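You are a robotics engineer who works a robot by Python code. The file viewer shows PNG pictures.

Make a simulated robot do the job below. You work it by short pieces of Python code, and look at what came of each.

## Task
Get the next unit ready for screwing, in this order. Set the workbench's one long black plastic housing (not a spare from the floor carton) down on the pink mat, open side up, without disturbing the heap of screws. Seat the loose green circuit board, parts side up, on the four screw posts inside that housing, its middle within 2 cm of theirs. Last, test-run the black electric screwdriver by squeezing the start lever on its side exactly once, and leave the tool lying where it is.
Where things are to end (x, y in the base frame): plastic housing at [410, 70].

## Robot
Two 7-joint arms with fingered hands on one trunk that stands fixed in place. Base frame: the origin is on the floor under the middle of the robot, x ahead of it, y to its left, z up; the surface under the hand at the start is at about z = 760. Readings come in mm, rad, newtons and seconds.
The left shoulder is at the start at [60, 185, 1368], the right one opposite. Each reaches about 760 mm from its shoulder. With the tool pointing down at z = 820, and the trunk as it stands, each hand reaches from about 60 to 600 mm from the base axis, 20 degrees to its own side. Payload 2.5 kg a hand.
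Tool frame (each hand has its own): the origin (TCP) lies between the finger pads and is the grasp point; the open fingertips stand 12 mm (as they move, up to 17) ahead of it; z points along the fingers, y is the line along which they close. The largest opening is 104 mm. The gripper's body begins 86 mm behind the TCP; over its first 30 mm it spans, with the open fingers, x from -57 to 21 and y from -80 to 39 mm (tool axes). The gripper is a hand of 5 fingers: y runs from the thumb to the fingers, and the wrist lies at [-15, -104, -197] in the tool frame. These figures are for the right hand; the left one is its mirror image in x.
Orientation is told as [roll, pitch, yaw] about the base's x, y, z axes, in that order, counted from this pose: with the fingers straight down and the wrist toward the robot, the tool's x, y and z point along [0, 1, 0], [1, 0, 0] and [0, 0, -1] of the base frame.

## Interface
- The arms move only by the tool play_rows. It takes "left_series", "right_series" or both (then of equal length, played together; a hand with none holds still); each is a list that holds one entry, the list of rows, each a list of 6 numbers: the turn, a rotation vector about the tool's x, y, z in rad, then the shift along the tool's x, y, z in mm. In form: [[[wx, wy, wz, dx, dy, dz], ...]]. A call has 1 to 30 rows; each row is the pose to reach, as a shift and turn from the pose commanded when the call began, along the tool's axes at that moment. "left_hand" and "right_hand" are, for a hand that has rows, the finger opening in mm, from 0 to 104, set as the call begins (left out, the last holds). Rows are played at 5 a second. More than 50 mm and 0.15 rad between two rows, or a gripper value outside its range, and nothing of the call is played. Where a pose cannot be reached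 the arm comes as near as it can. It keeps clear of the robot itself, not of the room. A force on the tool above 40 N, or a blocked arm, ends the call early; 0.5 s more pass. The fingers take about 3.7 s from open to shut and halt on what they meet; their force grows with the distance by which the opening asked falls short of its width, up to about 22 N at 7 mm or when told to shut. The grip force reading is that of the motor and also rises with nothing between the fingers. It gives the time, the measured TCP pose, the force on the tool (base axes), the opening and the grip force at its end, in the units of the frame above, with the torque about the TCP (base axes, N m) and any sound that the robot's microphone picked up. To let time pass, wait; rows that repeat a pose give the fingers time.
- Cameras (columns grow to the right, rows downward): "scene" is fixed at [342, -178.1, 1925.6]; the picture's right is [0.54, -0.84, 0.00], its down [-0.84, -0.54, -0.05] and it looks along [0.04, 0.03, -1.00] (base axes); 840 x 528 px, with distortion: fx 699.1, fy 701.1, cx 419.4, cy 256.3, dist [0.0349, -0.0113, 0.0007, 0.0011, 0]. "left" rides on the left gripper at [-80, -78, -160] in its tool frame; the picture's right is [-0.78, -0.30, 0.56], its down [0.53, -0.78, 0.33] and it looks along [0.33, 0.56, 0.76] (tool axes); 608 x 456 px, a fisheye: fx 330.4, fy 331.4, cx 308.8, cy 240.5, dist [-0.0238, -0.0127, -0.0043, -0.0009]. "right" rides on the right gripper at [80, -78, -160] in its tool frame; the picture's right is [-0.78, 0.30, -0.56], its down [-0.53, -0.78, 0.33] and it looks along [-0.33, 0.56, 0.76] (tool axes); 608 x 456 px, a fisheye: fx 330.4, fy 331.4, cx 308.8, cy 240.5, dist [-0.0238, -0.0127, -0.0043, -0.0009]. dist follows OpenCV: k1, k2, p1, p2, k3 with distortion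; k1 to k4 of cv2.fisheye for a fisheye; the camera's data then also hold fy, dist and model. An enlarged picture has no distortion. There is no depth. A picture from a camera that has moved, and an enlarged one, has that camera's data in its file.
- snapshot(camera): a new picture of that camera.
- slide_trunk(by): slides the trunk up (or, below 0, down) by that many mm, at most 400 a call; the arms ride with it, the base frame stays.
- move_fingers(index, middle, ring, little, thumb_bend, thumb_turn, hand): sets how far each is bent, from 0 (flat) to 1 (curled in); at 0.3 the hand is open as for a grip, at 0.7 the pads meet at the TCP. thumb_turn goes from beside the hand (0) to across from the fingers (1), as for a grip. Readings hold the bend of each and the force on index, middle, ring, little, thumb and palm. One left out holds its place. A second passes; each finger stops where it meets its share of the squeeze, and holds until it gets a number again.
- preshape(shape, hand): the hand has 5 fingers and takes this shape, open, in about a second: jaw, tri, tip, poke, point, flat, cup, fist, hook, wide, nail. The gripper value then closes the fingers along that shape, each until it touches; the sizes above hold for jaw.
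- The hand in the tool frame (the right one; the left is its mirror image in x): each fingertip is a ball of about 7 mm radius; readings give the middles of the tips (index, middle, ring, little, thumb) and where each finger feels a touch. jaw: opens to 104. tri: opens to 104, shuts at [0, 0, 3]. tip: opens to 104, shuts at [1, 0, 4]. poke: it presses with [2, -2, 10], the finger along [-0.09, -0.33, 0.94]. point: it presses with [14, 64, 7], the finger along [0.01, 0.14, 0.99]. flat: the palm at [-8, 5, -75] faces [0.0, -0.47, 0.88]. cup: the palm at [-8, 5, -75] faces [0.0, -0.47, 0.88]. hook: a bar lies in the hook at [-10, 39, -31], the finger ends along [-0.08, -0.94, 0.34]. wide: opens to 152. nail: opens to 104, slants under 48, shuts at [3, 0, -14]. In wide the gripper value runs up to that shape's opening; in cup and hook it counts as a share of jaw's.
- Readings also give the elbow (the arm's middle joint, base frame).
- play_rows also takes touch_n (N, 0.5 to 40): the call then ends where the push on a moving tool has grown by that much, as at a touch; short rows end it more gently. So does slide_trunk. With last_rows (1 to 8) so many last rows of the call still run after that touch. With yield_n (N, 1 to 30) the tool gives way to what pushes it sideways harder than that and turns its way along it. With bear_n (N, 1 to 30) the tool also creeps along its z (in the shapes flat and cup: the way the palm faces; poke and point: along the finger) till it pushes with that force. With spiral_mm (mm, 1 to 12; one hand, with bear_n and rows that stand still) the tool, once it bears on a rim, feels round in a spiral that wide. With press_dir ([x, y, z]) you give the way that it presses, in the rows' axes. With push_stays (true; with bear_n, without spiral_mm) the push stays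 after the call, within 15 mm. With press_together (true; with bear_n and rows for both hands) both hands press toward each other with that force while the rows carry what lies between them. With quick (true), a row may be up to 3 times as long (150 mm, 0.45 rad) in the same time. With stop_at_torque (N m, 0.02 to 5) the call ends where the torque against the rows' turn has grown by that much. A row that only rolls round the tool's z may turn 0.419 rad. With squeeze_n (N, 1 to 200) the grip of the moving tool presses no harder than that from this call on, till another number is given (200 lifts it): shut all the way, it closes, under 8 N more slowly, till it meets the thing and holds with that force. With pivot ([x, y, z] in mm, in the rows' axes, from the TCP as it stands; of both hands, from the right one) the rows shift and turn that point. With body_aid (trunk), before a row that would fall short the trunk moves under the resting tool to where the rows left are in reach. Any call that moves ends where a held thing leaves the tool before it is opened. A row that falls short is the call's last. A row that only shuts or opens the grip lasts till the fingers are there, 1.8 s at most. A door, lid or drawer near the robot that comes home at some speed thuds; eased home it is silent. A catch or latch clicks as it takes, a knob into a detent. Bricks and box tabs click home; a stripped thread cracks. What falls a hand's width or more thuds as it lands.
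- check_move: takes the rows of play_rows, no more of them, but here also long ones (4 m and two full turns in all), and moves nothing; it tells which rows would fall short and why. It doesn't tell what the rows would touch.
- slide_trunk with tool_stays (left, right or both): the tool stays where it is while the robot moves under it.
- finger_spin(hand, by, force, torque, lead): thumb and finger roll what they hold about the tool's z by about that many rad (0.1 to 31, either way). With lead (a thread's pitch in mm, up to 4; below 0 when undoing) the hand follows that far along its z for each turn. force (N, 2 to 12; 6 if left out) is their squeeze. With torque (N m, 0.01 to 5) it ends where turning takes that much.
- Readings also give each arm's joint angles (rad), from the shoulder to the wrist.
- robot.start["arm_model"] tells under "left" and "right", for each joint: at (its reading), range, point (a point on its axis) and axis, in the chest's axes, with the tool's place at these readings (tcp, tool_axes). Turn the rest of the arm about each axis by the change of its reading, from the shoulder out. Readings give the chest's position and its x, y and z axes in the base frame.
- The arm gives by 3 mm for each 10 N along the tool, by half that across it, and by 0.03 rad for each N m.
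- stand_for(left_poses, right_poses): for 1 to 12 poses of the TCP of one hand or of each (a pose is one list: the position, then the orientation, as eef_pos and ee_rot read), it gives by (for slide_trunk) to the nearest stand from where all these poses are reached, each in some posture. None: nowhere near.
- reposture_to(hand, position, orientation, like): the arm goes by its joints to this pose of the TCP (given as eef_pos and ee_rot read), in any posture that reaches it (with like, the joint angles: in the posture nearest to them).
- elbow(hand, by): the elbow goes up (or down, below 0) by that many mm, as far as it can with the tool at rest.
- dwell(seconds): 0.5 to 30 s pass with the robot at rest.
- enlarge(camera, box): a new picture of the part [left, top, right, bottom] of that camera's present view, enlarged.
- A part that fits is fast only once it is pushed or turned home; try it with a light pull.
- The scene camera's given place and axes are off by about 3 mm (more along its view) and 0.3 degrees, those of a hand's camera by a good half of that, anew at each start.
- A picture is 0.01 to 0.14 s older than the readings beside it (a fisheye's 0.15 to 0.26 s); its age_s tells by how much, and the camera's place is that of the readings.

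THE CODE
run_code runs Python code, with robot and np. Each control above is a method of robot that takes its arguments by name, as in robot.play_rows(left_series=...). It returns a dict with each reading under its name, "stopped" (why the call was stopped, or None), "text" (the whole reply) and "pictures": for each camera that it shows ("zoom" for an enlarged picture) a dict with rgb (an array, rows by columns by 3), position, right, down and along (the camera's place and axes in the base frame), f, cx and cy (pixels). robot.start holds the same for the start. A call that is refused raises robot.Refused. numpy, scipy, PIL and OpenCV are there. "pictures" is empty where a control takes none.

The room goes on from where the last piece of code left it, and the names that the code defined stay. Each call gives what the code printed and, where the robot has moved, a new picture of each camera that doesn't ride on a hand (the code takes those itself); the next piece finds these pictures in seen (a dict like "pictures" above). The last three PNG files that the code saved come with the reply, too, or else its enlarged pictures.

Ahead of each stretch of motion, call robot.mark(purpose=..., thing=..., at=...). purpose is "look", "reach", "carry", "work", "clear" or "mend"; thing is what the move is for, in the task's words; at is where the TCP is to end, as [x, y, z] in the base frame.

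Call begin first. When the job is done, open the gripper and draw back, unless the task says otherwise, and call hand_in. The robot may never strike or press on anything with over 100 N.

Request:
begin()

```text
The code runs in /workdir/runs/start0.
time_s: 0.0
left_eef_pos: [432.9, 65.3, 1008.3]
left_ee_rot: [0.0, 0.0, -0.001]
left_ft_force: [0.5, 0.9, -0.3]
left_torque: [0.0, -0.04, 0.01]
left_width: 103.8
left_finger_force: 0.1
left_shape: jaw
left_bend: [0.3, 0.3, 0.3, 0.3, 0.3, 0.97]
left_finger forces: [0.0, 0.1, 0.1, 0.1, 0.0, 0.0]
left_fingertips: [[-5.4, 58.6, 3.1], [12.0, 58.6, 4.3], [28.0, 60.4, -0.3], [43.0, 57.0, -18.7], [0.3, -59.6, 2.1]]
left_joint angles: [0.223, 0.206, -0.578, 1.955, -0.066, -1.492, 0.611]
left_elbow: [138.4, 227.6, 1110.5]
right_eef_pos: [309.7, -225.5, 1036.0]
right_ee_rot: [0.0, 0.001, 0.001]
right_ft_force: [0.6, 0.3, 0.0]
right_torque: [-0.01, 0.01, 0.02]
right_width: 103.7
right_finger_force: 0.1
right_shape: jaw
right_bend: [0.3, 0.3, 0.3, 0.3, 0.3, 0.97]
right_finger forces: [0.0, 0.1, 0.1, 0.0, 0.1, 0.1]
right_fingertips: [[6.3, 58.9, 2.9], [-11.2, 59.0, 3.6], [-28.4, 58.2, 0.1], [-43.0, 57.6, -19.4], [0.1, -58.6, 1.2]]
right_joint angles: [-0.501, 0.831, 0.009, 2.496, 0.337, -1.239, 0.668]
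right_elbow: [-11.9, -383.8, 1198.4]
trunk travel left (down, up): [-763.0, 177.0]
chest position: [-0.7, -0.7, 1368.7]
chest axes: [[1.0, 0.0, 0.0], [0.0, 1.0, 0.0], [0.0, 0.0, 1.0]]
at 0 s; pictures: scene
```

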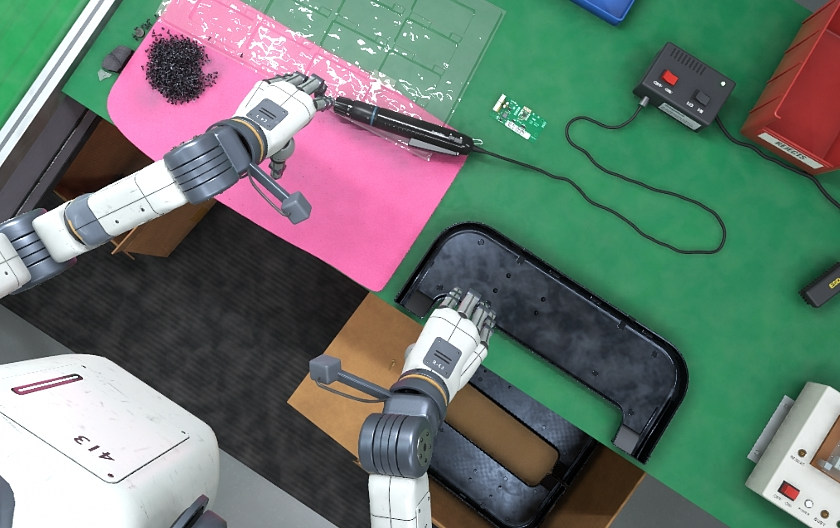

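```python
from PIL import Image
import cv2, json
print(robot.start.keys())
print(robot.start['arm_model'])
s=robot.snapshot(camera='scene')
P=s['pictures']['scene']
print({k:v for k,v in P.items() if k!='rgb'})
Image.fromarray(P['rgb']).resize((1680,1056),Image.LANCZOS).save('scene.png')
for c in ['left','right']:
    p=robot.snapshot(camera=c)['pictures'][c]
    Image.fromarray(p['rgb']).resize((1216,912),Image.LANCZOS).save(c+'.png')
    print({k:v for k,v in p.items() if k!='rgb'})
    globals()['P0'+c]=p
```

```text
dict_keys(['stopped', 'text', 'time_s', 'left_eef_pos', 'left_ee_rot', 'left_ft_force', 'left_torque', 'left_width', 'left_finger_force', 'left_shape', 'left_bend', 'left_finger forces', 'left_fingertips', 'left_joint angles', 'left_elbow', 'right_eef_pos', 'right_ee_rot', 'right_ft_force', 'right_torque', 'right_width', 'right_finger_force', 'right_shape', 'right_bend', 'right_finger forces', 'right_fingertips', 'right_joint angles', 'right_elbow', 'trunk travel left (down, up)', 'chest position', 'chest axes', 'pictures', 'arm_model'])
{'left': {'at': [0.22375, 0.20682, -0.57718, 1.95442, -0.06667, -1.49173, 0.61139], 'range': [[-1.15192, 2.96706], [-0.40143, 2.56563], [-2.56563, 2.56563], [0.03491, 2.51327], [-2.86234, 2.86234], [-2.00713, 2.00713], [-3.00197, 3.00197]], 'point': [[60.0, 126.2, 0.0], [60.0, 185.0, 0.0], [77.6, 201.6, -77.3], [135.5, 229.7, -256.1], [204.0, 182.0, -237.6], [327.7, 80.8, -161.9], [360.8, 80.8, -205.8]], 'axis': [[0.0, -1.0, 0.0], [0.9751, 0.0, 0.2219], [-0.2171, -0.2053, 0.9543], [-0.4939, -0.8201, -0.2888], [-0.6995, 0.5721, -0.4282], [-0.4584, -0.8189, -0.3453], [-0.6018, 0.0001, 0.7986]], 'slides': [False, False, False, False, False, False, False], 'tcp': [432.1, 65.8, -359.1], 'tool_axes': [[0.0, 1.0, -0.0001], [1.0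, 0.0, 0.0], [0.0, -0.0001, -1.0]]}, 'right': {'at': [-0.50021, 0.83078, 0.00803, 2.496, 0.33632, -1.23988, 0.66776], 'range': [[-1.15192, 2.96706], [-0.40143, 2.56563], [-2.56563, 2.56563], [0.03491, 2.51327], [-2.86234, 2.86234], [-2.00713, 2.00713], [-3.00197, 3.00197]], 'point': [[60.0, -126.2, 0.0], [60.0, -185.0, 0.0], [33.8, -244.8, -47.9], [-9.7, -384.5, -169.3], [66.0, -344.7, -168.4], [205.3, -241.0, -135.3], [238.4, -240.9, -179.2]], 'axis': [[0.0, -1.0, 0.0], [-0.8775, 0.0, 0.4795], [-0.3234, -0.7384, -0.5917], [0.3471, -0.6743, 0.6518], [0.788, 0.5865, 0.1872], [0.4955, -0.7846, 0.3727], [0.6017, 0.0005, -0.7987]], 'slides': [False, False, False, False, False, False, False], 'tcp': [309.7, -225.9, -332.5], 'tool_axes': [[-0.0011, 1.0, -0.0002], [1.0, 0.0011, -0.0001], [-0.0001, -0.0002, -1.0]]}}
{'position': array([ 342. , -178.1, 1925.6]), 'right': array([ 0.5399, -0.8417,  0.    ]), 'down': array([-0.8405, -0.5392, -0.0529]), 'along': array([ 0.0445,  0.0285, -0.9986]), 'f': 699.1, 'cx': 419.4, 'cy': 256.3, 'fy': 701.1, 'dist': array([ 0.0349, -0.0113,  0.0007,  0.0011,  0.    ]), 'model': 'radial', 'age_s': 0.038}
{'position': array([ 354.9,  -13.3, 1169.4]), 'right': array([-0.2957, -0.7763, -0.5567]), 'down': array([-0.7762,  0.535 , -0.3337]), 'along': array([ 0.5568,  0.3335, -0.7608]), 'f': 330.4, 'cx': 308.8, 'cy': 240.5, 'fy': 331.4, 'dist': array([-0.0238, -0.0127, -0.0043, -0.0009]), 'model': 'fisheye', 'age_s': 0.207}
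{'position': array([ 232.7, -144.3, 1195.2]), 'right': array([ 0.2974, -0.776 ,  0.5563]), 'down': array([-0.776 , -0.5359, -0.3327]), 'along': array([ 0.5562, -0.3327, -0.7615]), 'f': 330.4, 'cx': 308.8, 'cy': 240.5, 'fy': 331.4, 'dist': array([-0.0238, -0.0127, -0.0043, -0.0009]), 'model': 'fisheye', 'age_s': 0.189}
at 0 s; pictures: scene.png, left.png, right.png
```

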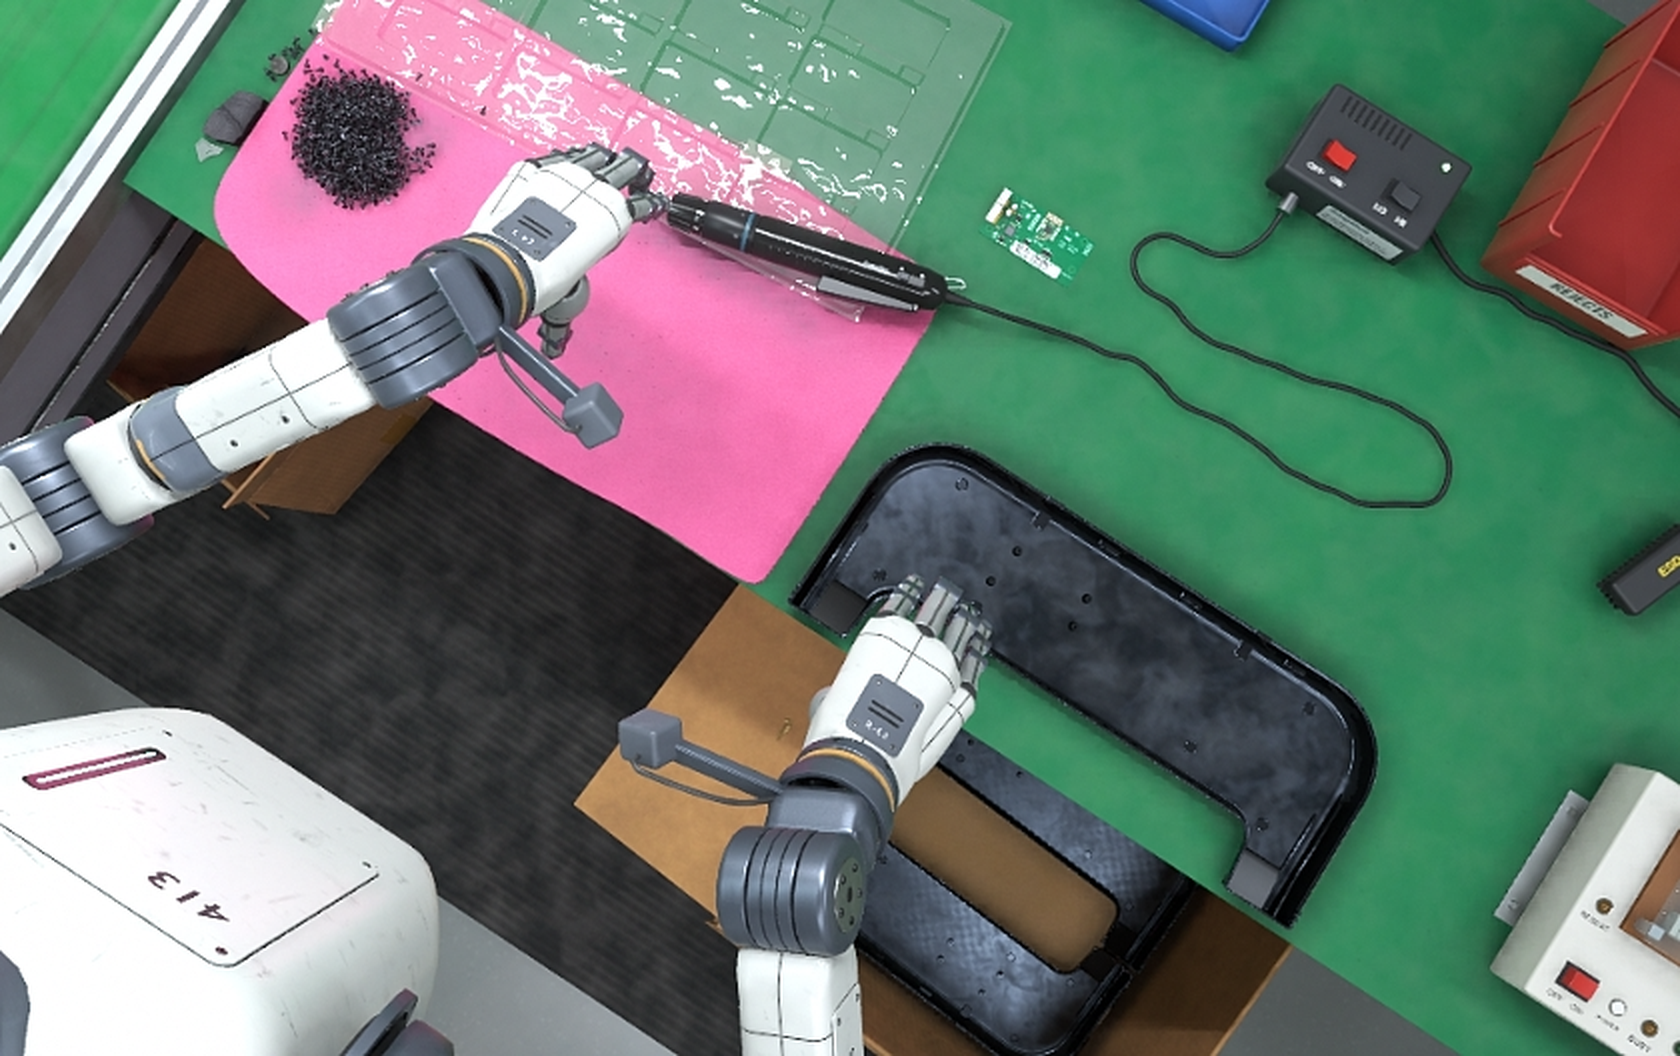

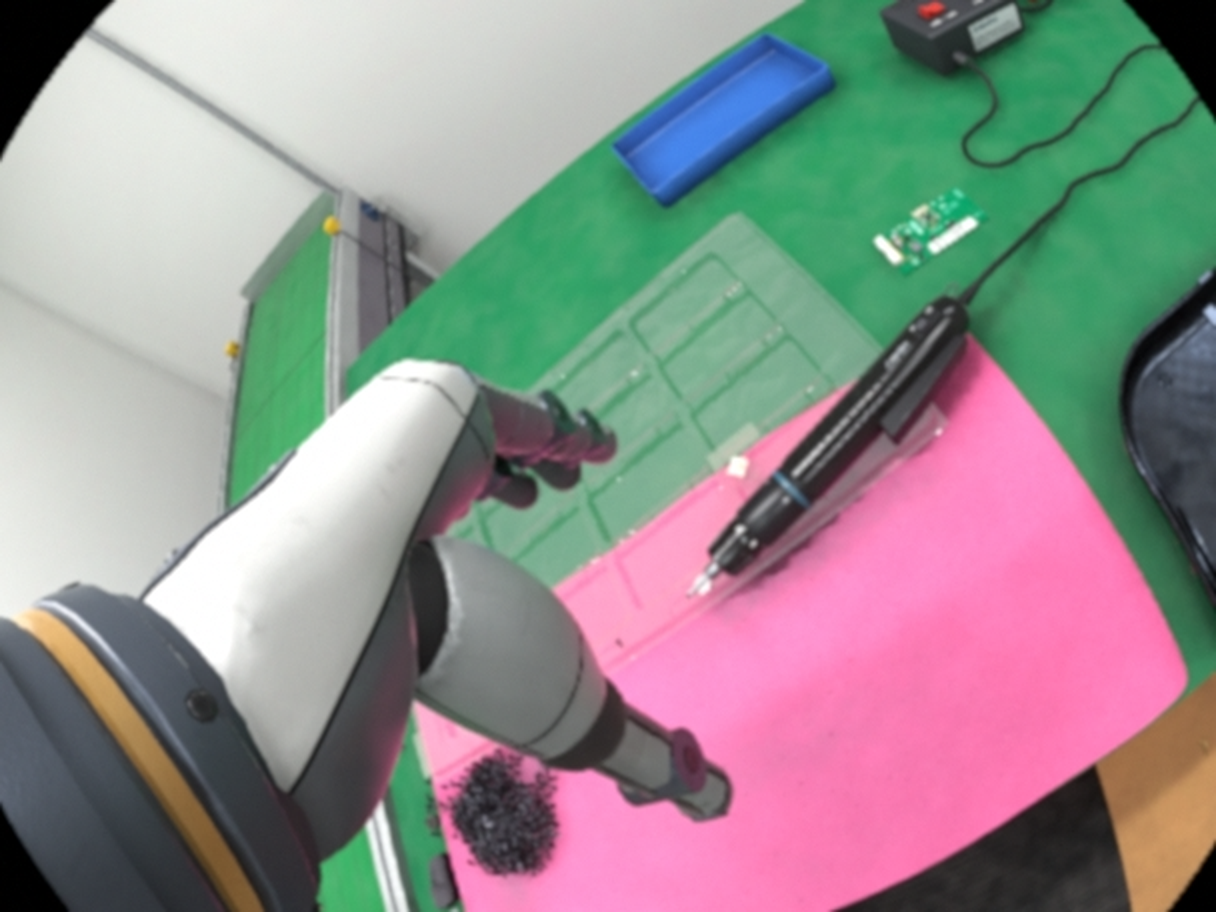

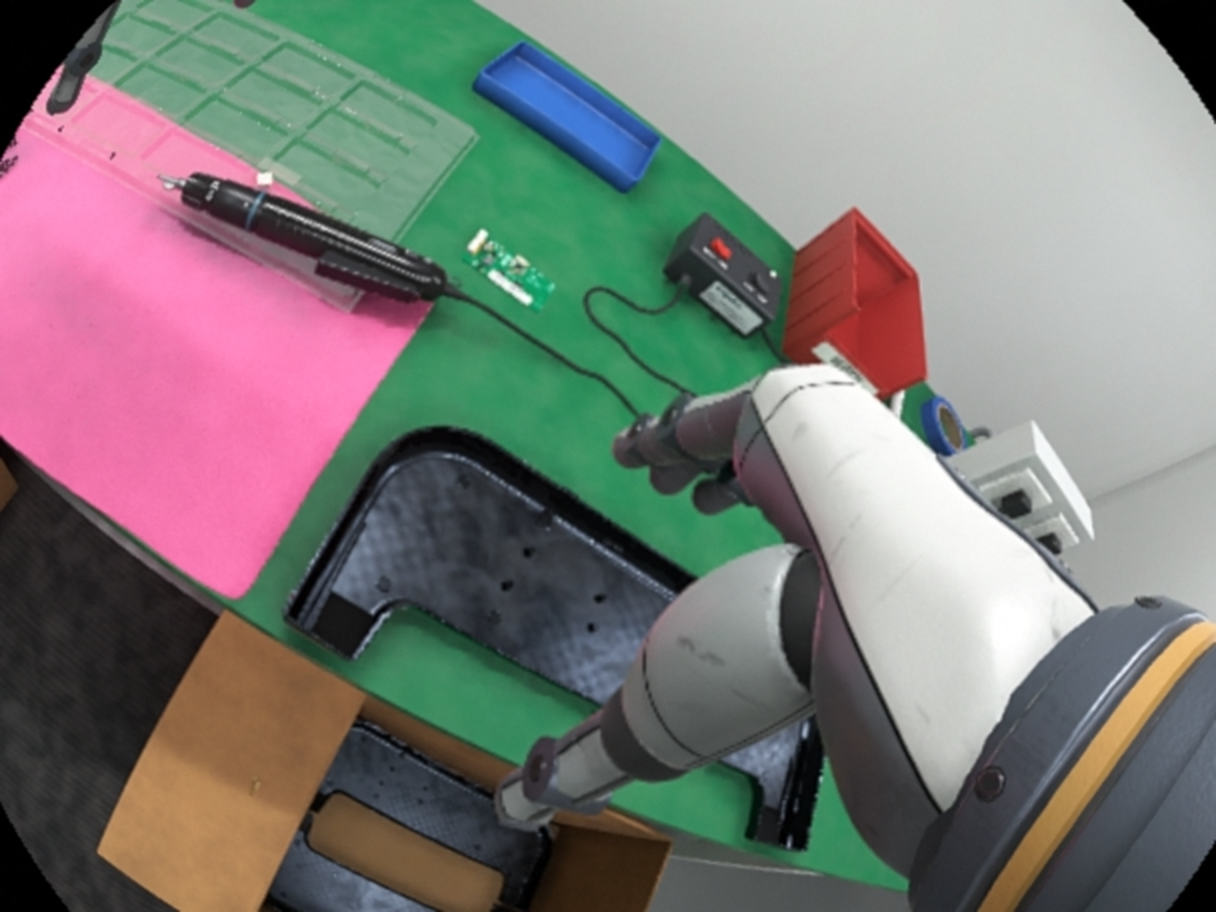

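```python
def ray(p,u,v):
    K=np.array([[p['f'],0,p['cx']],[0,p.get('fy',p['f']),p['cy']],[0,0,1.]])
    pt=np.array([[[u,v]]],float)
    if p.get('model')=='fisheye':
        x,y=cv2.fisheye.undistortPoints(pt,K,np.array(p['dist'],float))[0,0]
    elif p.get('dist') is not None:
        x,y=cv2.undistortPoints(pt,K,np.array(p['dist'],float))[0,0]
    else:
        x,y=(u-K[0,2])/K[0,0],(v-K[1,2])/K[1,1]
    d=x*np.array(p['right'])+y*np.array(p['down'])+np.array(p['along'])
    return np.array(p['position'],float),d/np.linalg.norm(d)
def onz(p,u,v,z):
    o,d=ray(p,u,v); return o+d*(z-o[2])/d[2]
def proj(p,X):
    X=np.atleast_2d(np.array(X,float))-np.array(p['position'])
    c=np.stack([X@np.array(p['right']),X@np.array(p['down']),X@np.array(p['along'])],1)
    K=np.array([[p['f'],0,p['cx']],[0,p.get('fy',p['f']),p['cy']],[0,0,1.]])
    if p.get('model')=='fisheye':
        r=cv2.fisheye.projectPoints(c.reshape(-1,1,3),np.zeros(3),np.zeros(3),K,np.array(p['dist'],float))[0]
    else:
        r=cv2.projectPoints(c.reshape(-1,1,3),np.zeros(3),np.zeros(3),K,np.array(p['dist'],float) if p.get('dist') is not None else np.zeros(5))[0]
    return r.reshape(-1,2)
def tri(obs):
    A=np.zeros((3,3));b=np.zeros(3);rs=[]
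    for p,u,v in obs:
        o,d=ray(p,u,v);M=np.eye(3)-np.outer(d,d);A+=M;b+=M@o;rs.append((o,M))
    X=np.linalg.solve(A,b)
    return X.round(1),[round(float(np.linalg.norm(M@(X-o))),1) for o,M in rs]
def ortho(p,x0,x1,y0,y1,z,sc=2,grid=50):
    # image: up=+x, left=+y
    xs=np.arange(x1,x0,-1/sc);ys=np.arange(y1,y0,-1/sc)
    XX,YY=np.meshgrid(xs,ys,indexing='ij')
    uv=proj(p,np.stack([XX.ravel(),YY.ravel(),np.full(XX.size,z)],1)).astype(np.float32)
    im=cv2.remap(p['rgb'],uv[:,0].reshape(XX.shape),uv[:,1].reshape(XX.shape),cv2.INTER_CUBIC)
    if grid:
        ov=im.copy()
        for x in np.arange(np.ceil(x0/grid)*grid,x1,grid):
            r=int(round((x1-x)*sc));cv2.line(ov,(0,r),(im.shape[1],r),(255,255,0),1)
        for y in np.arange(np.ceil(y0/grid)*grid,y1,grid):
            c=int(round((y1-y)*sc));cv2.line(ov,(c,0),(c,im.shape[0]),(255,255,0),1)
        im=cv2.addWeighted(im,.7,ov,.3,0)
        for x in np.arange(np.ceil(x0/grid)*grid,x1,grid):
            cv2.putText(im,'%d'%x,(2,int((x1-x)*sc)-2),0,.45,(255,255,0),1)
        for y in np.arange(np.ceil(y0/grid)*grid,y1,grid):
            cv2.putText(im,'%d'%y,(int((y1-y)*sc)+2,12),0,.45,(255,255,0),1)
    return im
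def save(im,n): Image.fromarray(im).save(n)
def zoom(cam,box,n=None):
    p=robot.enlarge(camera=cam,box=box)['pictures']['zoom']
    if n: save(p['rgb'],n)
    return p
Zh=zoom('scene',[385,205,705,475],'zh.png')
print(Zh['rgb'].shape,{k:v for k,v in Zh.items() if k!='rgb'})
Zb=zoom('scene',[470,75,570,155],'zb.png')
save(ortho(P,250,800,-700,450,760,1.4),'o.png')
```

```text
(526, 840, 3) {'position': array([ 342. , -178.1, 1925.6]), 'right': array([ 0.5399, -0.8417,  0.    ]), 'down': array([-0.8405, -0.5392, -0.0529]), 'along': array([ 0.0445,  0.0285, -0.9986]), 'f': 1369.3, 'cx': 175.8, 'cy': 100.2, 'age_s': 0.038}
at 0 s; pictures: zh.png, zb.png, o.png
```

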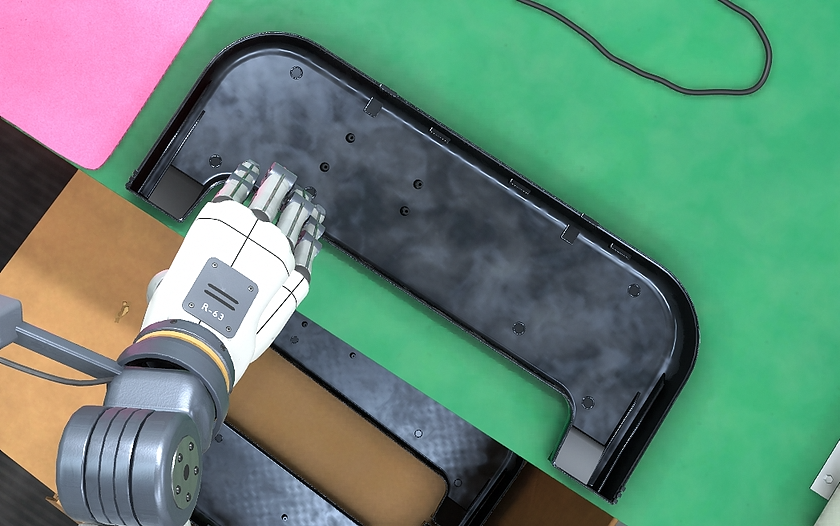

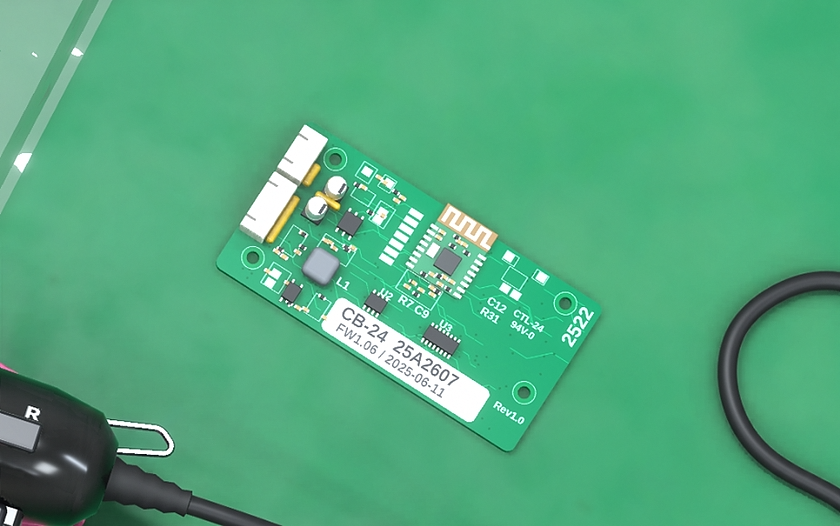

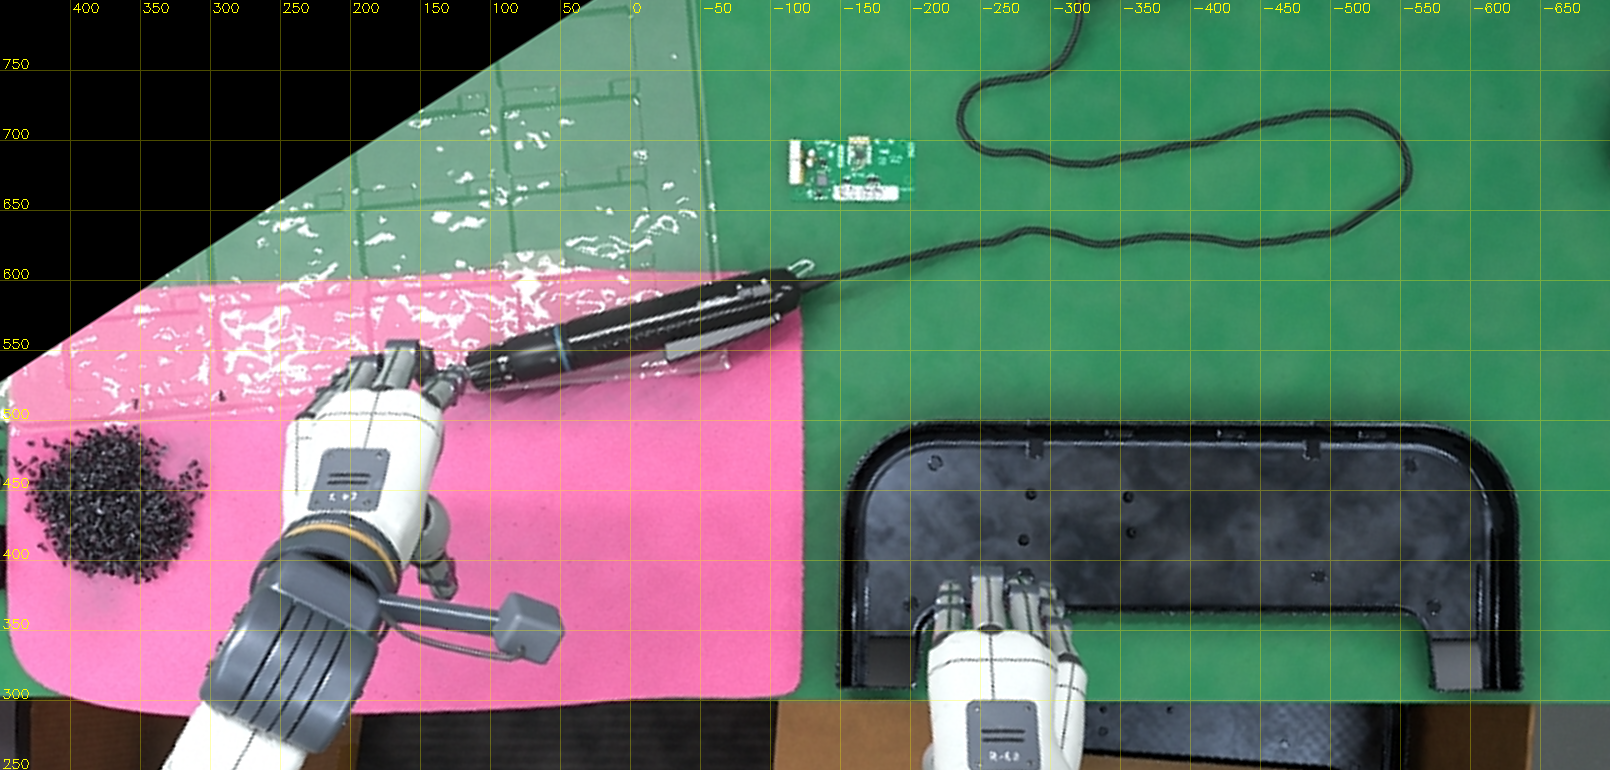

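```python
Zh1=zoom('scene',[385,210,555,330],'zh1.png')
Zh2=zoom('scene',[490,250,650,380],'zh2.png')
Zh3=zoom('scene',[560,330,720,475],'zh3.png')
```

```text
at 0 s; pictures: zh1.png, zh2.png, zh3.png
```

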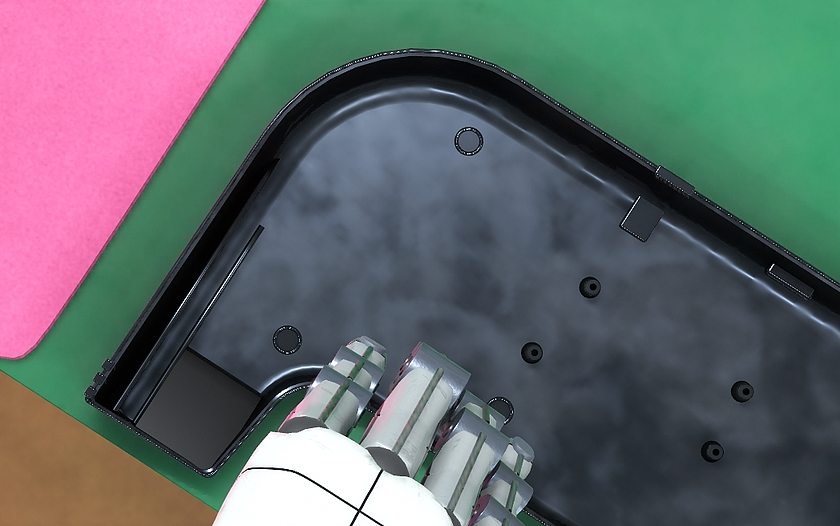

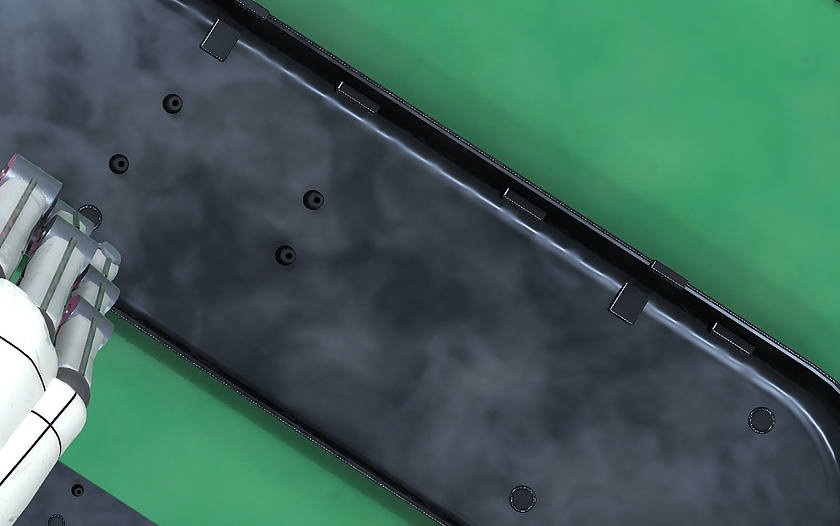

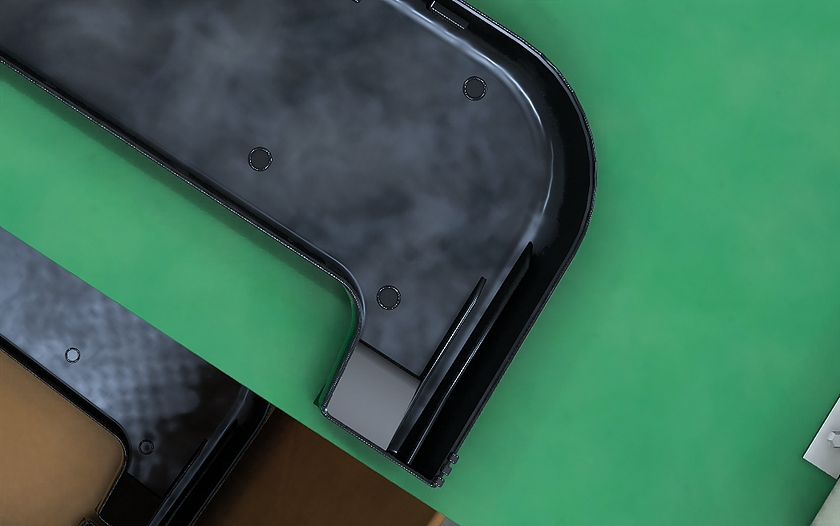

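```python
Zr1=zoom('right',[130,200,350,360],'zr1.png')
Zr2=zoom('right',[330,330,440,440],'zr2.png')
Zl1=zoom('left',[500,120,608,320],'zl1.png')
```

```text
at 0 s; pictures: zr1.png, zr2.png, zl1.png
```

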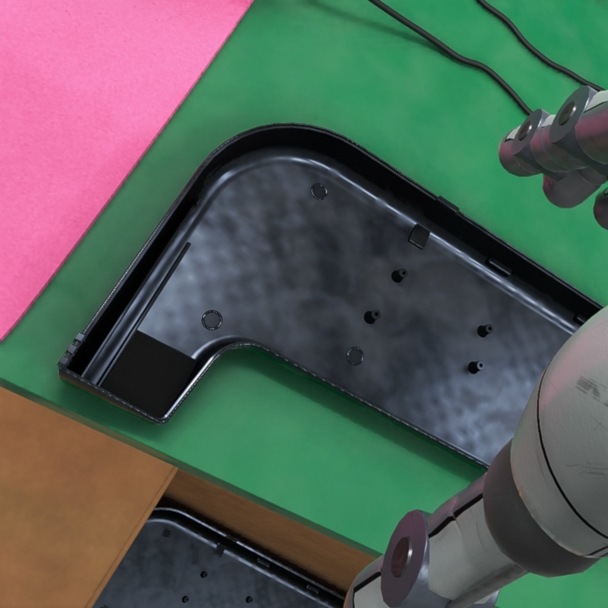

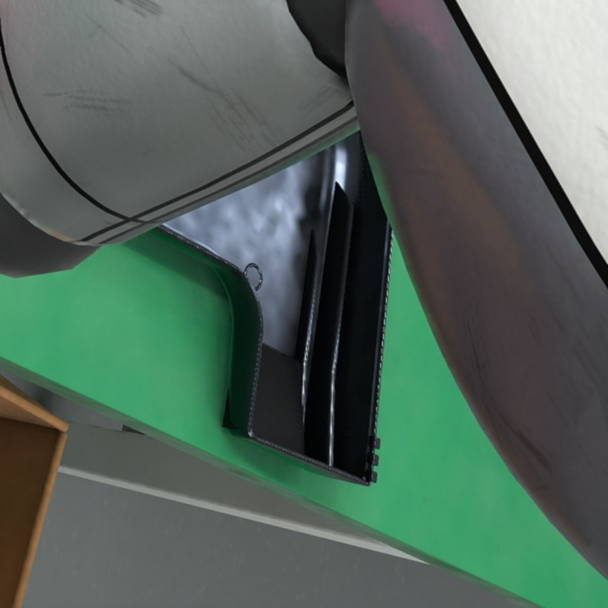

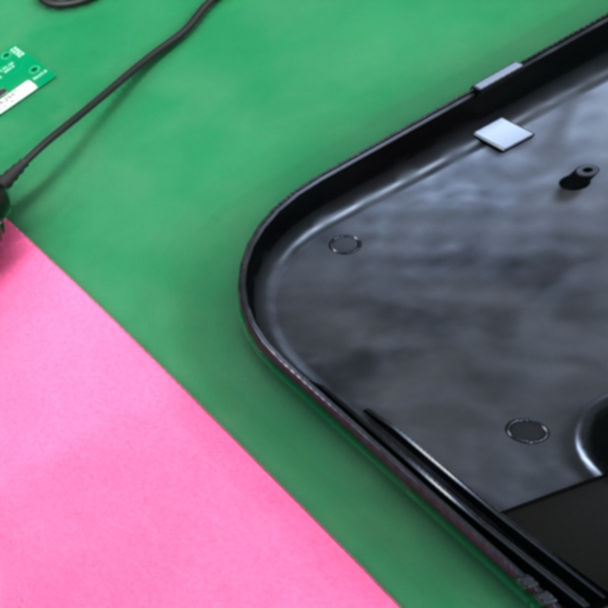

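```python
Zs1=zoom('scene',[320,80,490,175],'zs1.png')
Zs2=zoom('right',[70,70,240,170],'zs2.png')
Zs3=zoom('left',[330,130,510,310],'zs3.png')
```

```text
at 0 s; pictures: zs1.png, zs2.png, zs3.png
```

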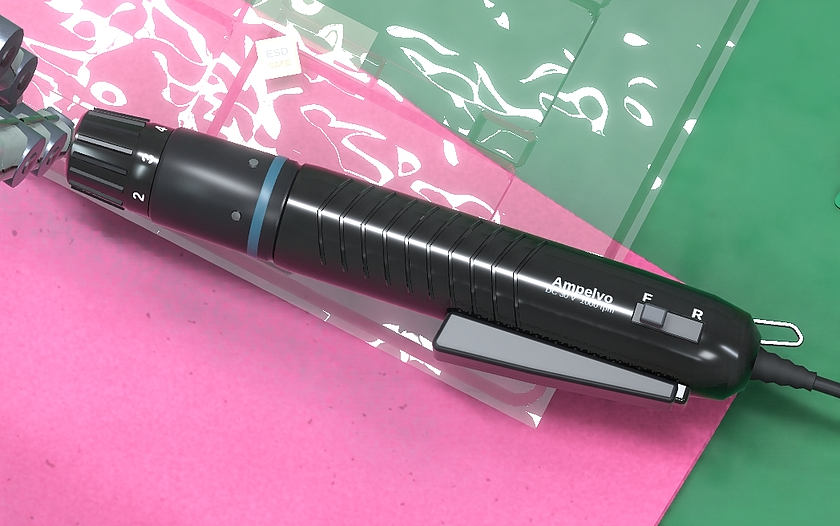

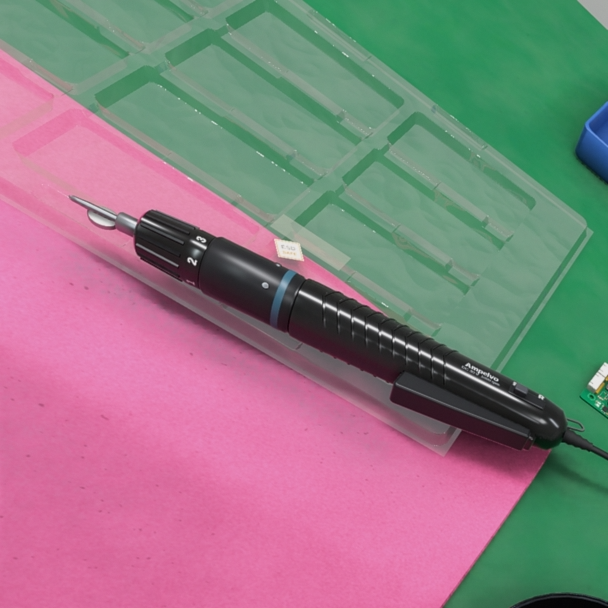

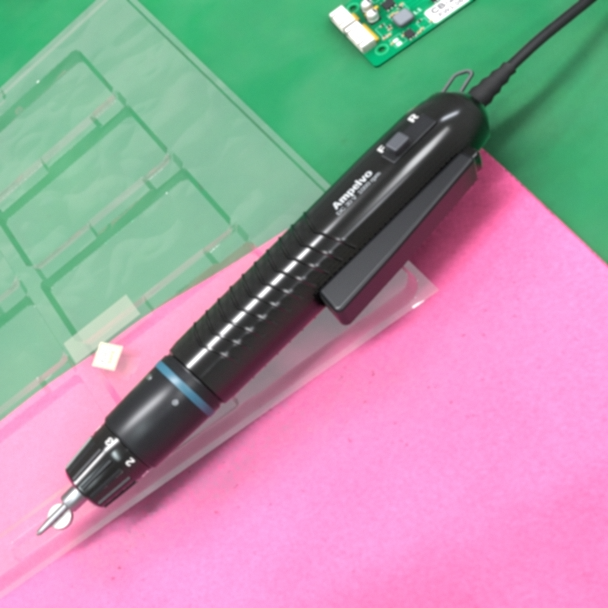

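```python
F={
'ej1':[(Zh1,468,141),(Zr1,319,190),(Zl1,345,244)],
'ej2':[(Zh1,287,340),(Zr1,212,320),(Zl1,527,431)],
'A':[(Zh1,592,287),(Zr1,403,273),(Zl1,587,171)],
'B':[(Zh1,533.5,353),(Zr1,376,314)],
'C':[(Zh1,745,392),(Zr1,489,329)],
'D':[(Zh1,715,452),(Zr1,479,366)],
'tab':[(Zh1,675,181),(Zr1,448,204),(Zl1,498,77)],
'sq':[(Zh1,641,218),(Zr1,419,236),(Zl1,504,134)],
'legL_out':[(Zh1,86,397),(Zr1,60,372)],
'legL_in':[(Zh1,209,476),(Zr1,163,421)],
'legR_in':[(Zh3,323,412),(Zr2,249,435)],
'legR_out':[(Zh3,438,487),(Zr2,370,484)],
'ej3':[(Zh3,388,297),(Zr2,253,276)],
'sd_screw':[(Zs1,236,215),(Zs2,265,285),(Zs3,175,402)],
'sd_screw2':[(Zs1,253,162),(Zs2,279,265),(Zs3,150,378)],
'esd':[(Zs1,278,58),(Zs2,289,250),(Zs3,108,356)],
'R':[(Zs1,697,314),(Zs2,541,397),(Zs3,412,118)],
'lever_top_out':[(Zs1,435,346),(Zs2,394,385),(Zs3,338,309)],
'lever_top_in':[(Zs1,450,312),(Zs2,405,372),(Zs3,323,290)],
'lever_top_rear':[(Zs1,672,399),(Zs2,527,437),(Zs3,471,161)],
'tray_c':[(Zs1,537,427),(Zs2,445,456),(Zs3,438,290)],
}
for k,v in F.items(): print(k,*tri(v))
Zb2=zoom('right',[225,105,285,165],'zb2.png')
Zb3=zoom('left',[430,80,500,150],'zb3.png')
Zp=zoom('scene',[620,30,750,140],'zp.png')
```

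```text
ej1 [ 468.9 -217.9  763.8] [0.5, 2.2, 2.0]
ej2 [ 368.1 -201.3  762.1] [0.2, 2.1, 2.0]
A [ 446.8 -286.7  771.4] [0.2, 2.0, 2.1]
B [ 414.2 -281.7  767.1] [0.2, 0.2]
C [ 444.7 -356.6  767.3] [0.1, 0.1]
D [ 419.7 -359.4  765.6] [0.0, 0.0]
tab [ 494.7 -289.3  791.4] [0.5, 2.1, 1.9]
sq [ 479.2 -288.9  764.9] [0.1, 2.4, 2.3]
legL_out [ 309.2 -149.8  769. ] [0.8, 0.8]
legL_in [ 309.4 -203.8  766.3] [0.2, 0.2]
legR_in [ 307.4 -572.1  774.6] [0.3, 0.3]
legR_out [ 307.7 -627.   788.3] [0.1, 0.1]
ej3 [ 366.8 -573.9  762. ] [0.1, 0.1]
sd_screw [535.1  46.3 804.3] [1.0, 2.7, 1.9]
sd_screw2 [553.1  51.1 803.1] [0.7, 2.2, 1.5]
esd [593.5  70.  772. ] [1.0, 2.7, 1.9]
R [588.8 -99.  807.6] [0.8, 2.4, 2.0]
lever_top_out [535.4 -31.2 797.1] [0.9, 3.1, 2.6]
lever_top_in [546.9 -30.4 798.3] [0.4, 2.5, 2.3]
lever_top_rear [ 562.8 -106.5  796.2] [0.8, 2.3, 1.8]
tray_c [536.7 -71.  761.8] [0.7, 2.0, 1.4]
at 0 s; pictures: zb2.png, zb3.png, zp.png
```

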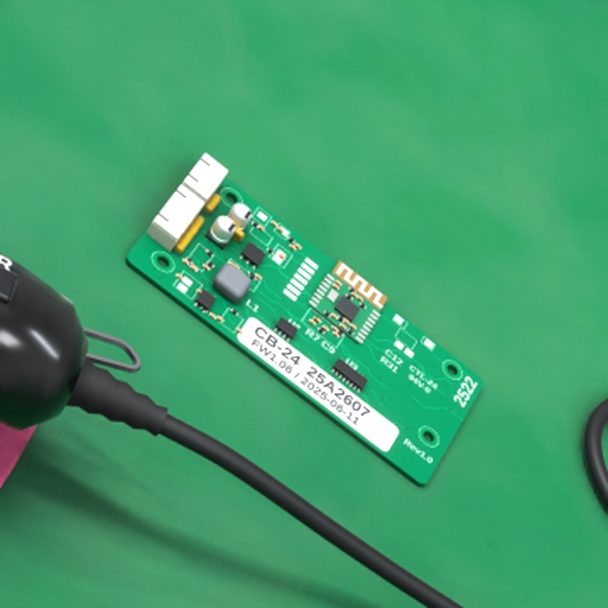

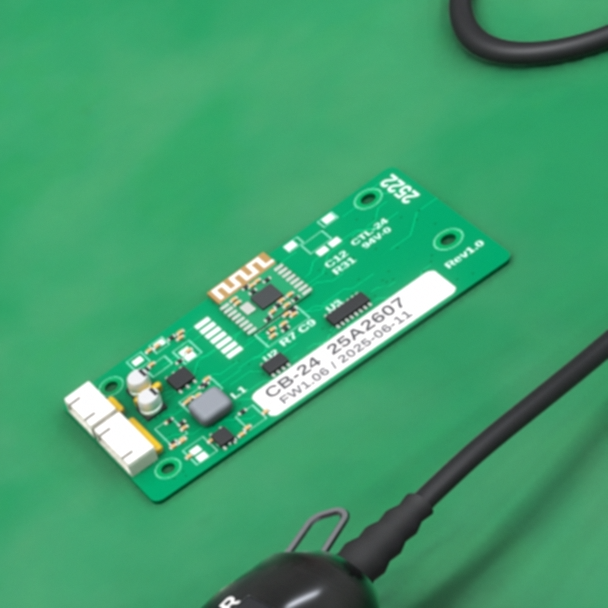

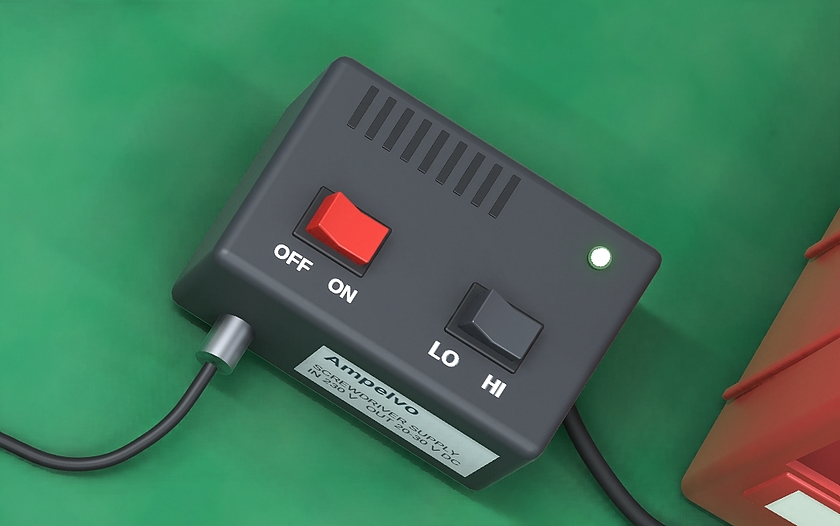

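```python
F.update({
'H1':[(Zb,336,159),(Zb2,231,196),(Zb3,112,386)],
'H2':[(Zb,253,257),(Zb2,163,261),(Zb3,168,468)],
'H3':[(Zb,565,302),(Zb2,452,368),(Zb3,368,198)],
'H4':[(Zb,524,392),(Zb2,428,436),(Zb3,448,239)],
'b_nl':[(Zb,215,266),(Zb2,123,260),(Zb3,157,504)],
'b_nr':[(Zb,511,453),(Zb2,424,487),(Zb3,514,259)],
'b_fr':[(Zb,604,306),(Zb2,482,380),(Zb3,392,165)],
'conn':[(Zb,305,124),(Zb2,206,152),(Zb3,65,398)],
})
for k in ['H1','H2','H3','H4','b_nl','b_nr','b_fr','conn']: print(k,*tri(F[k]))
from scipy.spatial.transform import Rotation as Rot
from scipy.optimize import least_squares
def camid(p):
    pos=np.array(p['position'])
    if pos[2]>1800: return 0
    if 'cam' in p: return p['cam']
    return 1 if np.allclose(pos,P0left['position'],atol=3) else 2
def corr(p,x):
    i=camid(p);d=x[6*i:6*i+6]
    R=np.stack([p['right'],p['down'],p['along']],1)
    R2=R@Rot.from_rotvec(d[3:]).as_matrix()
    q=dict(p);q['position']=np.array(p['position'])+R@d[:3];q['right'],q['down'],q['along']=R2.T;q['cam']=i
    return q
def bundle(F,zpri={},keys=None):
    keys=keys or list(F)
    X0=np.concatenate([tri(F[k])[0] for k in keys])
    sig=np.array([2.5,2.5,5,.005,.005,.005]+[1.7,1.7,2.5,.003,.003,.003]*2)
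    def res(v):
        x=v[:18];r=[x/sig];cache={}
        for j,k in enumerate(keys):
            X=v[18+3*j:21+3*j]
            for p,u,w in F[k]:
                if id(p) not in cache: cache[id(p)]=corr(p,x)
                q=cache[id(p)]
                e=(proj(q,X)[0]-[u,w]); dist=np.linalg.norm(X-q['position'])
                s=np.hypot(1.0,0.25*p['f']/dist)
                r.append(e/s)
            if k in zpri: r.append([(X[2]-zpri[k][0])/zpri[k][1]])
        return np.concatenate(r)
    s=least_squares(res,np.concatenate([np.zeros(18),X0]),loss='soft_l1',x_scale=np.concatenate([sig,np.ones(len(X0))]))
    return s.x[:18],{k:s.x[18+3*j:21+3*j].round(1) for j,k in enumerate(keys)},s
cx,XX,s=bundle(F)
print(cx.reshape(3,6).round(4),s.cost)
for k in XX: print(k,XX[k],tri([(corr(p,cx),u,v) for p,u,v in F[k]])[1])
```

```text
H1 [ 695.9 -125.5  761.6] [1.2, 2.7, 1.9]
H2 [ 663.3 -121.4  761.1] [1.0, 2.5, 2.0]
H3 [ 696.3 -194.6  761.8] [1.0, 2.5, 2.0]
H4 [ 671.2 -198.2  761.4] [0.9, 2.6, 2.1]
b_nl [ 656.4 -114.2  760.2] [1.2, 2.8, 2.1]
b_nr [ 656.4 -203.9  760.2] [0.9, 2.2, 1.7]
b_fr [ 700.9 -203.4  761.1] [1.1, 2.9, 2.2]
conn [ 697.9 -114.5  766.4] [1.0, 2.5, 2.0]
[[ 8.5700e-02  1.3000e-02 -5.4160e-01 -3.0000e-04 -5.0000e-04 -2.8000e-03]
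 [ 2.6920e-01  1.3172e+00 -3.5120e-01 -1.1000e-03 -3.0000e-04  7.0000e-04]
 [ 7.1630e-01 -7.8430e-01  8.8210e-01 -2.0000e-04  2.5000e-03  1.2000e-03]] 15.763622125488613
ej1 [ 468.4 -217.8  765. ] [0.3, 0.2, 0.1]
ej2 [ 367.8 -201.1  763.9] [0.0, 0.0, 0.0]
A [ 446.5 -286.3  772.6] [0.1, 0.1, 0.1]
B [ 413.6 -281.1  773.4] [0.1, 0.1]
C [ 444.3 -355.6  772.4] [0.0, 0.0]
D [ 419.4 -358.4  770.7] [0.0, 0.0]
tab [ 494.3 -289.1  792.3] [0.2, 0.3, 0.1]
sq [ 478.8 -288.6  766.4] [0.2, 0.4, 0.3]
legL_out [ 309.  -150.3  782.2] [1.0, 1.0]
legL_in [ 309.3 -203.6  777.4] [0.3, 0.3]
legR_in [ 308.2 -571.3  777.1] [0.2, 0.2]
legR_out [ 308.5 -626.3  790.6] [0.1, 0.1]
ej3 [ 367.4 -572.9  765. ] [0.1, 0.1]
sd_screw [534.1  45.8 805.9] [0.1, 0.1, 0.0]
sd_screw2 [552.2  50.8 804.4] [0.3, 0.5, 0.4]
esd [592.4  69.5 773.6] [0.1, 0.1, 0.1]
R [588.  -99.1 808.7] [0.2, 0.1, 0.3]
lever_top_out [534.4 -31.6 798.9] [0.3, 0.6, 0.7]
lever_top_in [546.1 -30.6 799.9] [0.8, 0.2, 0.6]
lever_top_rear [ 562.1 -106.5  797.2] [0.2, 0.2, 0.2]
tray_c [535.9 -71.1 763.2] [0.2, 0.5, 0.6]
H1 [ 695.2 -125.5  762.5] [0.3, 0.3, 0.1]
H2 [ 662.6 -121.4  762.1] [0.1, 0.0, 0.1]
H3 [ 695.6 -194.5  762.7] [0.1, 0.1, 0.0]
H4 [ 670.6 -198.1  762.3] [0.1, 0.1, 0.1]
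b_nl [ 655.6 -114.2  761.3] [0.4, 0.3, 0.2]
b_nr [ 655.8 -203.7  761. ] [0.1, 0.3, 0.3]
b_fr [ 700.2 -203.4  762.1] [0.2, 0.5, 0.3]
conn [ 697.1 -114.5  767.3] [0.0, 0.1, 0.1]
at 0 s; pictures: none, as the robot has not moved
```

```python
C=lambda p: corr(p,cx)
print('near wall',[onz(C(Zh3),u,v,777).round(1) for u,v in [(0,62),(150,158),(300,254)]],[onz(C(Zh2),u,v,777).round(1) for u,v in [(120,317),(300,433),(440,523)]])
print('far wall',[onz(C(Zh2),u,v,790).round(1) for u,v in [(300,32),(500,161),(640,252),(800,355)]])
poses={'hg':[430,-388,770,0,0,0],'hp':[433,60,772,0,0,0],'hup':[433,60,850,0,0,0],'bg':[678,-159,765,0,0,0],'bup':[678,-159,850,0,0,0],'bp':[431,128,780,0,0,0],'sd':[560,-45,790,0,0,0.27]}
for k,v in poses.items():
    print(k,robot.stand_for(right_poses=[v])['text'],'| L',robot.stand_for(left_poses=[v])['text'])
print(robot.stand_for(right_poses=list(poses.values())))
Zk=zoom('scene',[90,0,260,125],'zk.png')
save(ortho(C(Zk),340,560,200,470,763,4,20),'o.png')
Zt=zoom('scene',[0,250,450,528],'zt.png')
```

```text
near wall [array([ 361.2, -367.9,  777. ]), array([ 361.5, -447. ,  777. ]), array([ 361.8, -525.9,  777. ])] [array([ 361.5, -313.7,  777. ]), array([ 361.5, -399.4,  777. ]), array([ 361.7, -465.8,  777. ])]
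far wall [array([ 496.1, -311.6,  790. ]), array([ 495.8, -406.3,  790. ]), array([ 495.4, -472.5,  790. ]), array([ 495.2, -547.6,  790. ])]
hg by: -200.0 | L by: None
hp by: -500.0 | L by: -100.0
hup by: -400.0 | L by: -100.0
bg by: None | L by: None
bup by: None | L by: None
bp by: -400.0 | L by: -100.0
sd by: -300.0 | L by: -400.0
{'stopped': None, 'text': 'by: None', 'by': None, 'pictures': {}}
at 0 s; pictures: scene, zk.png, o.png, zt.png
```

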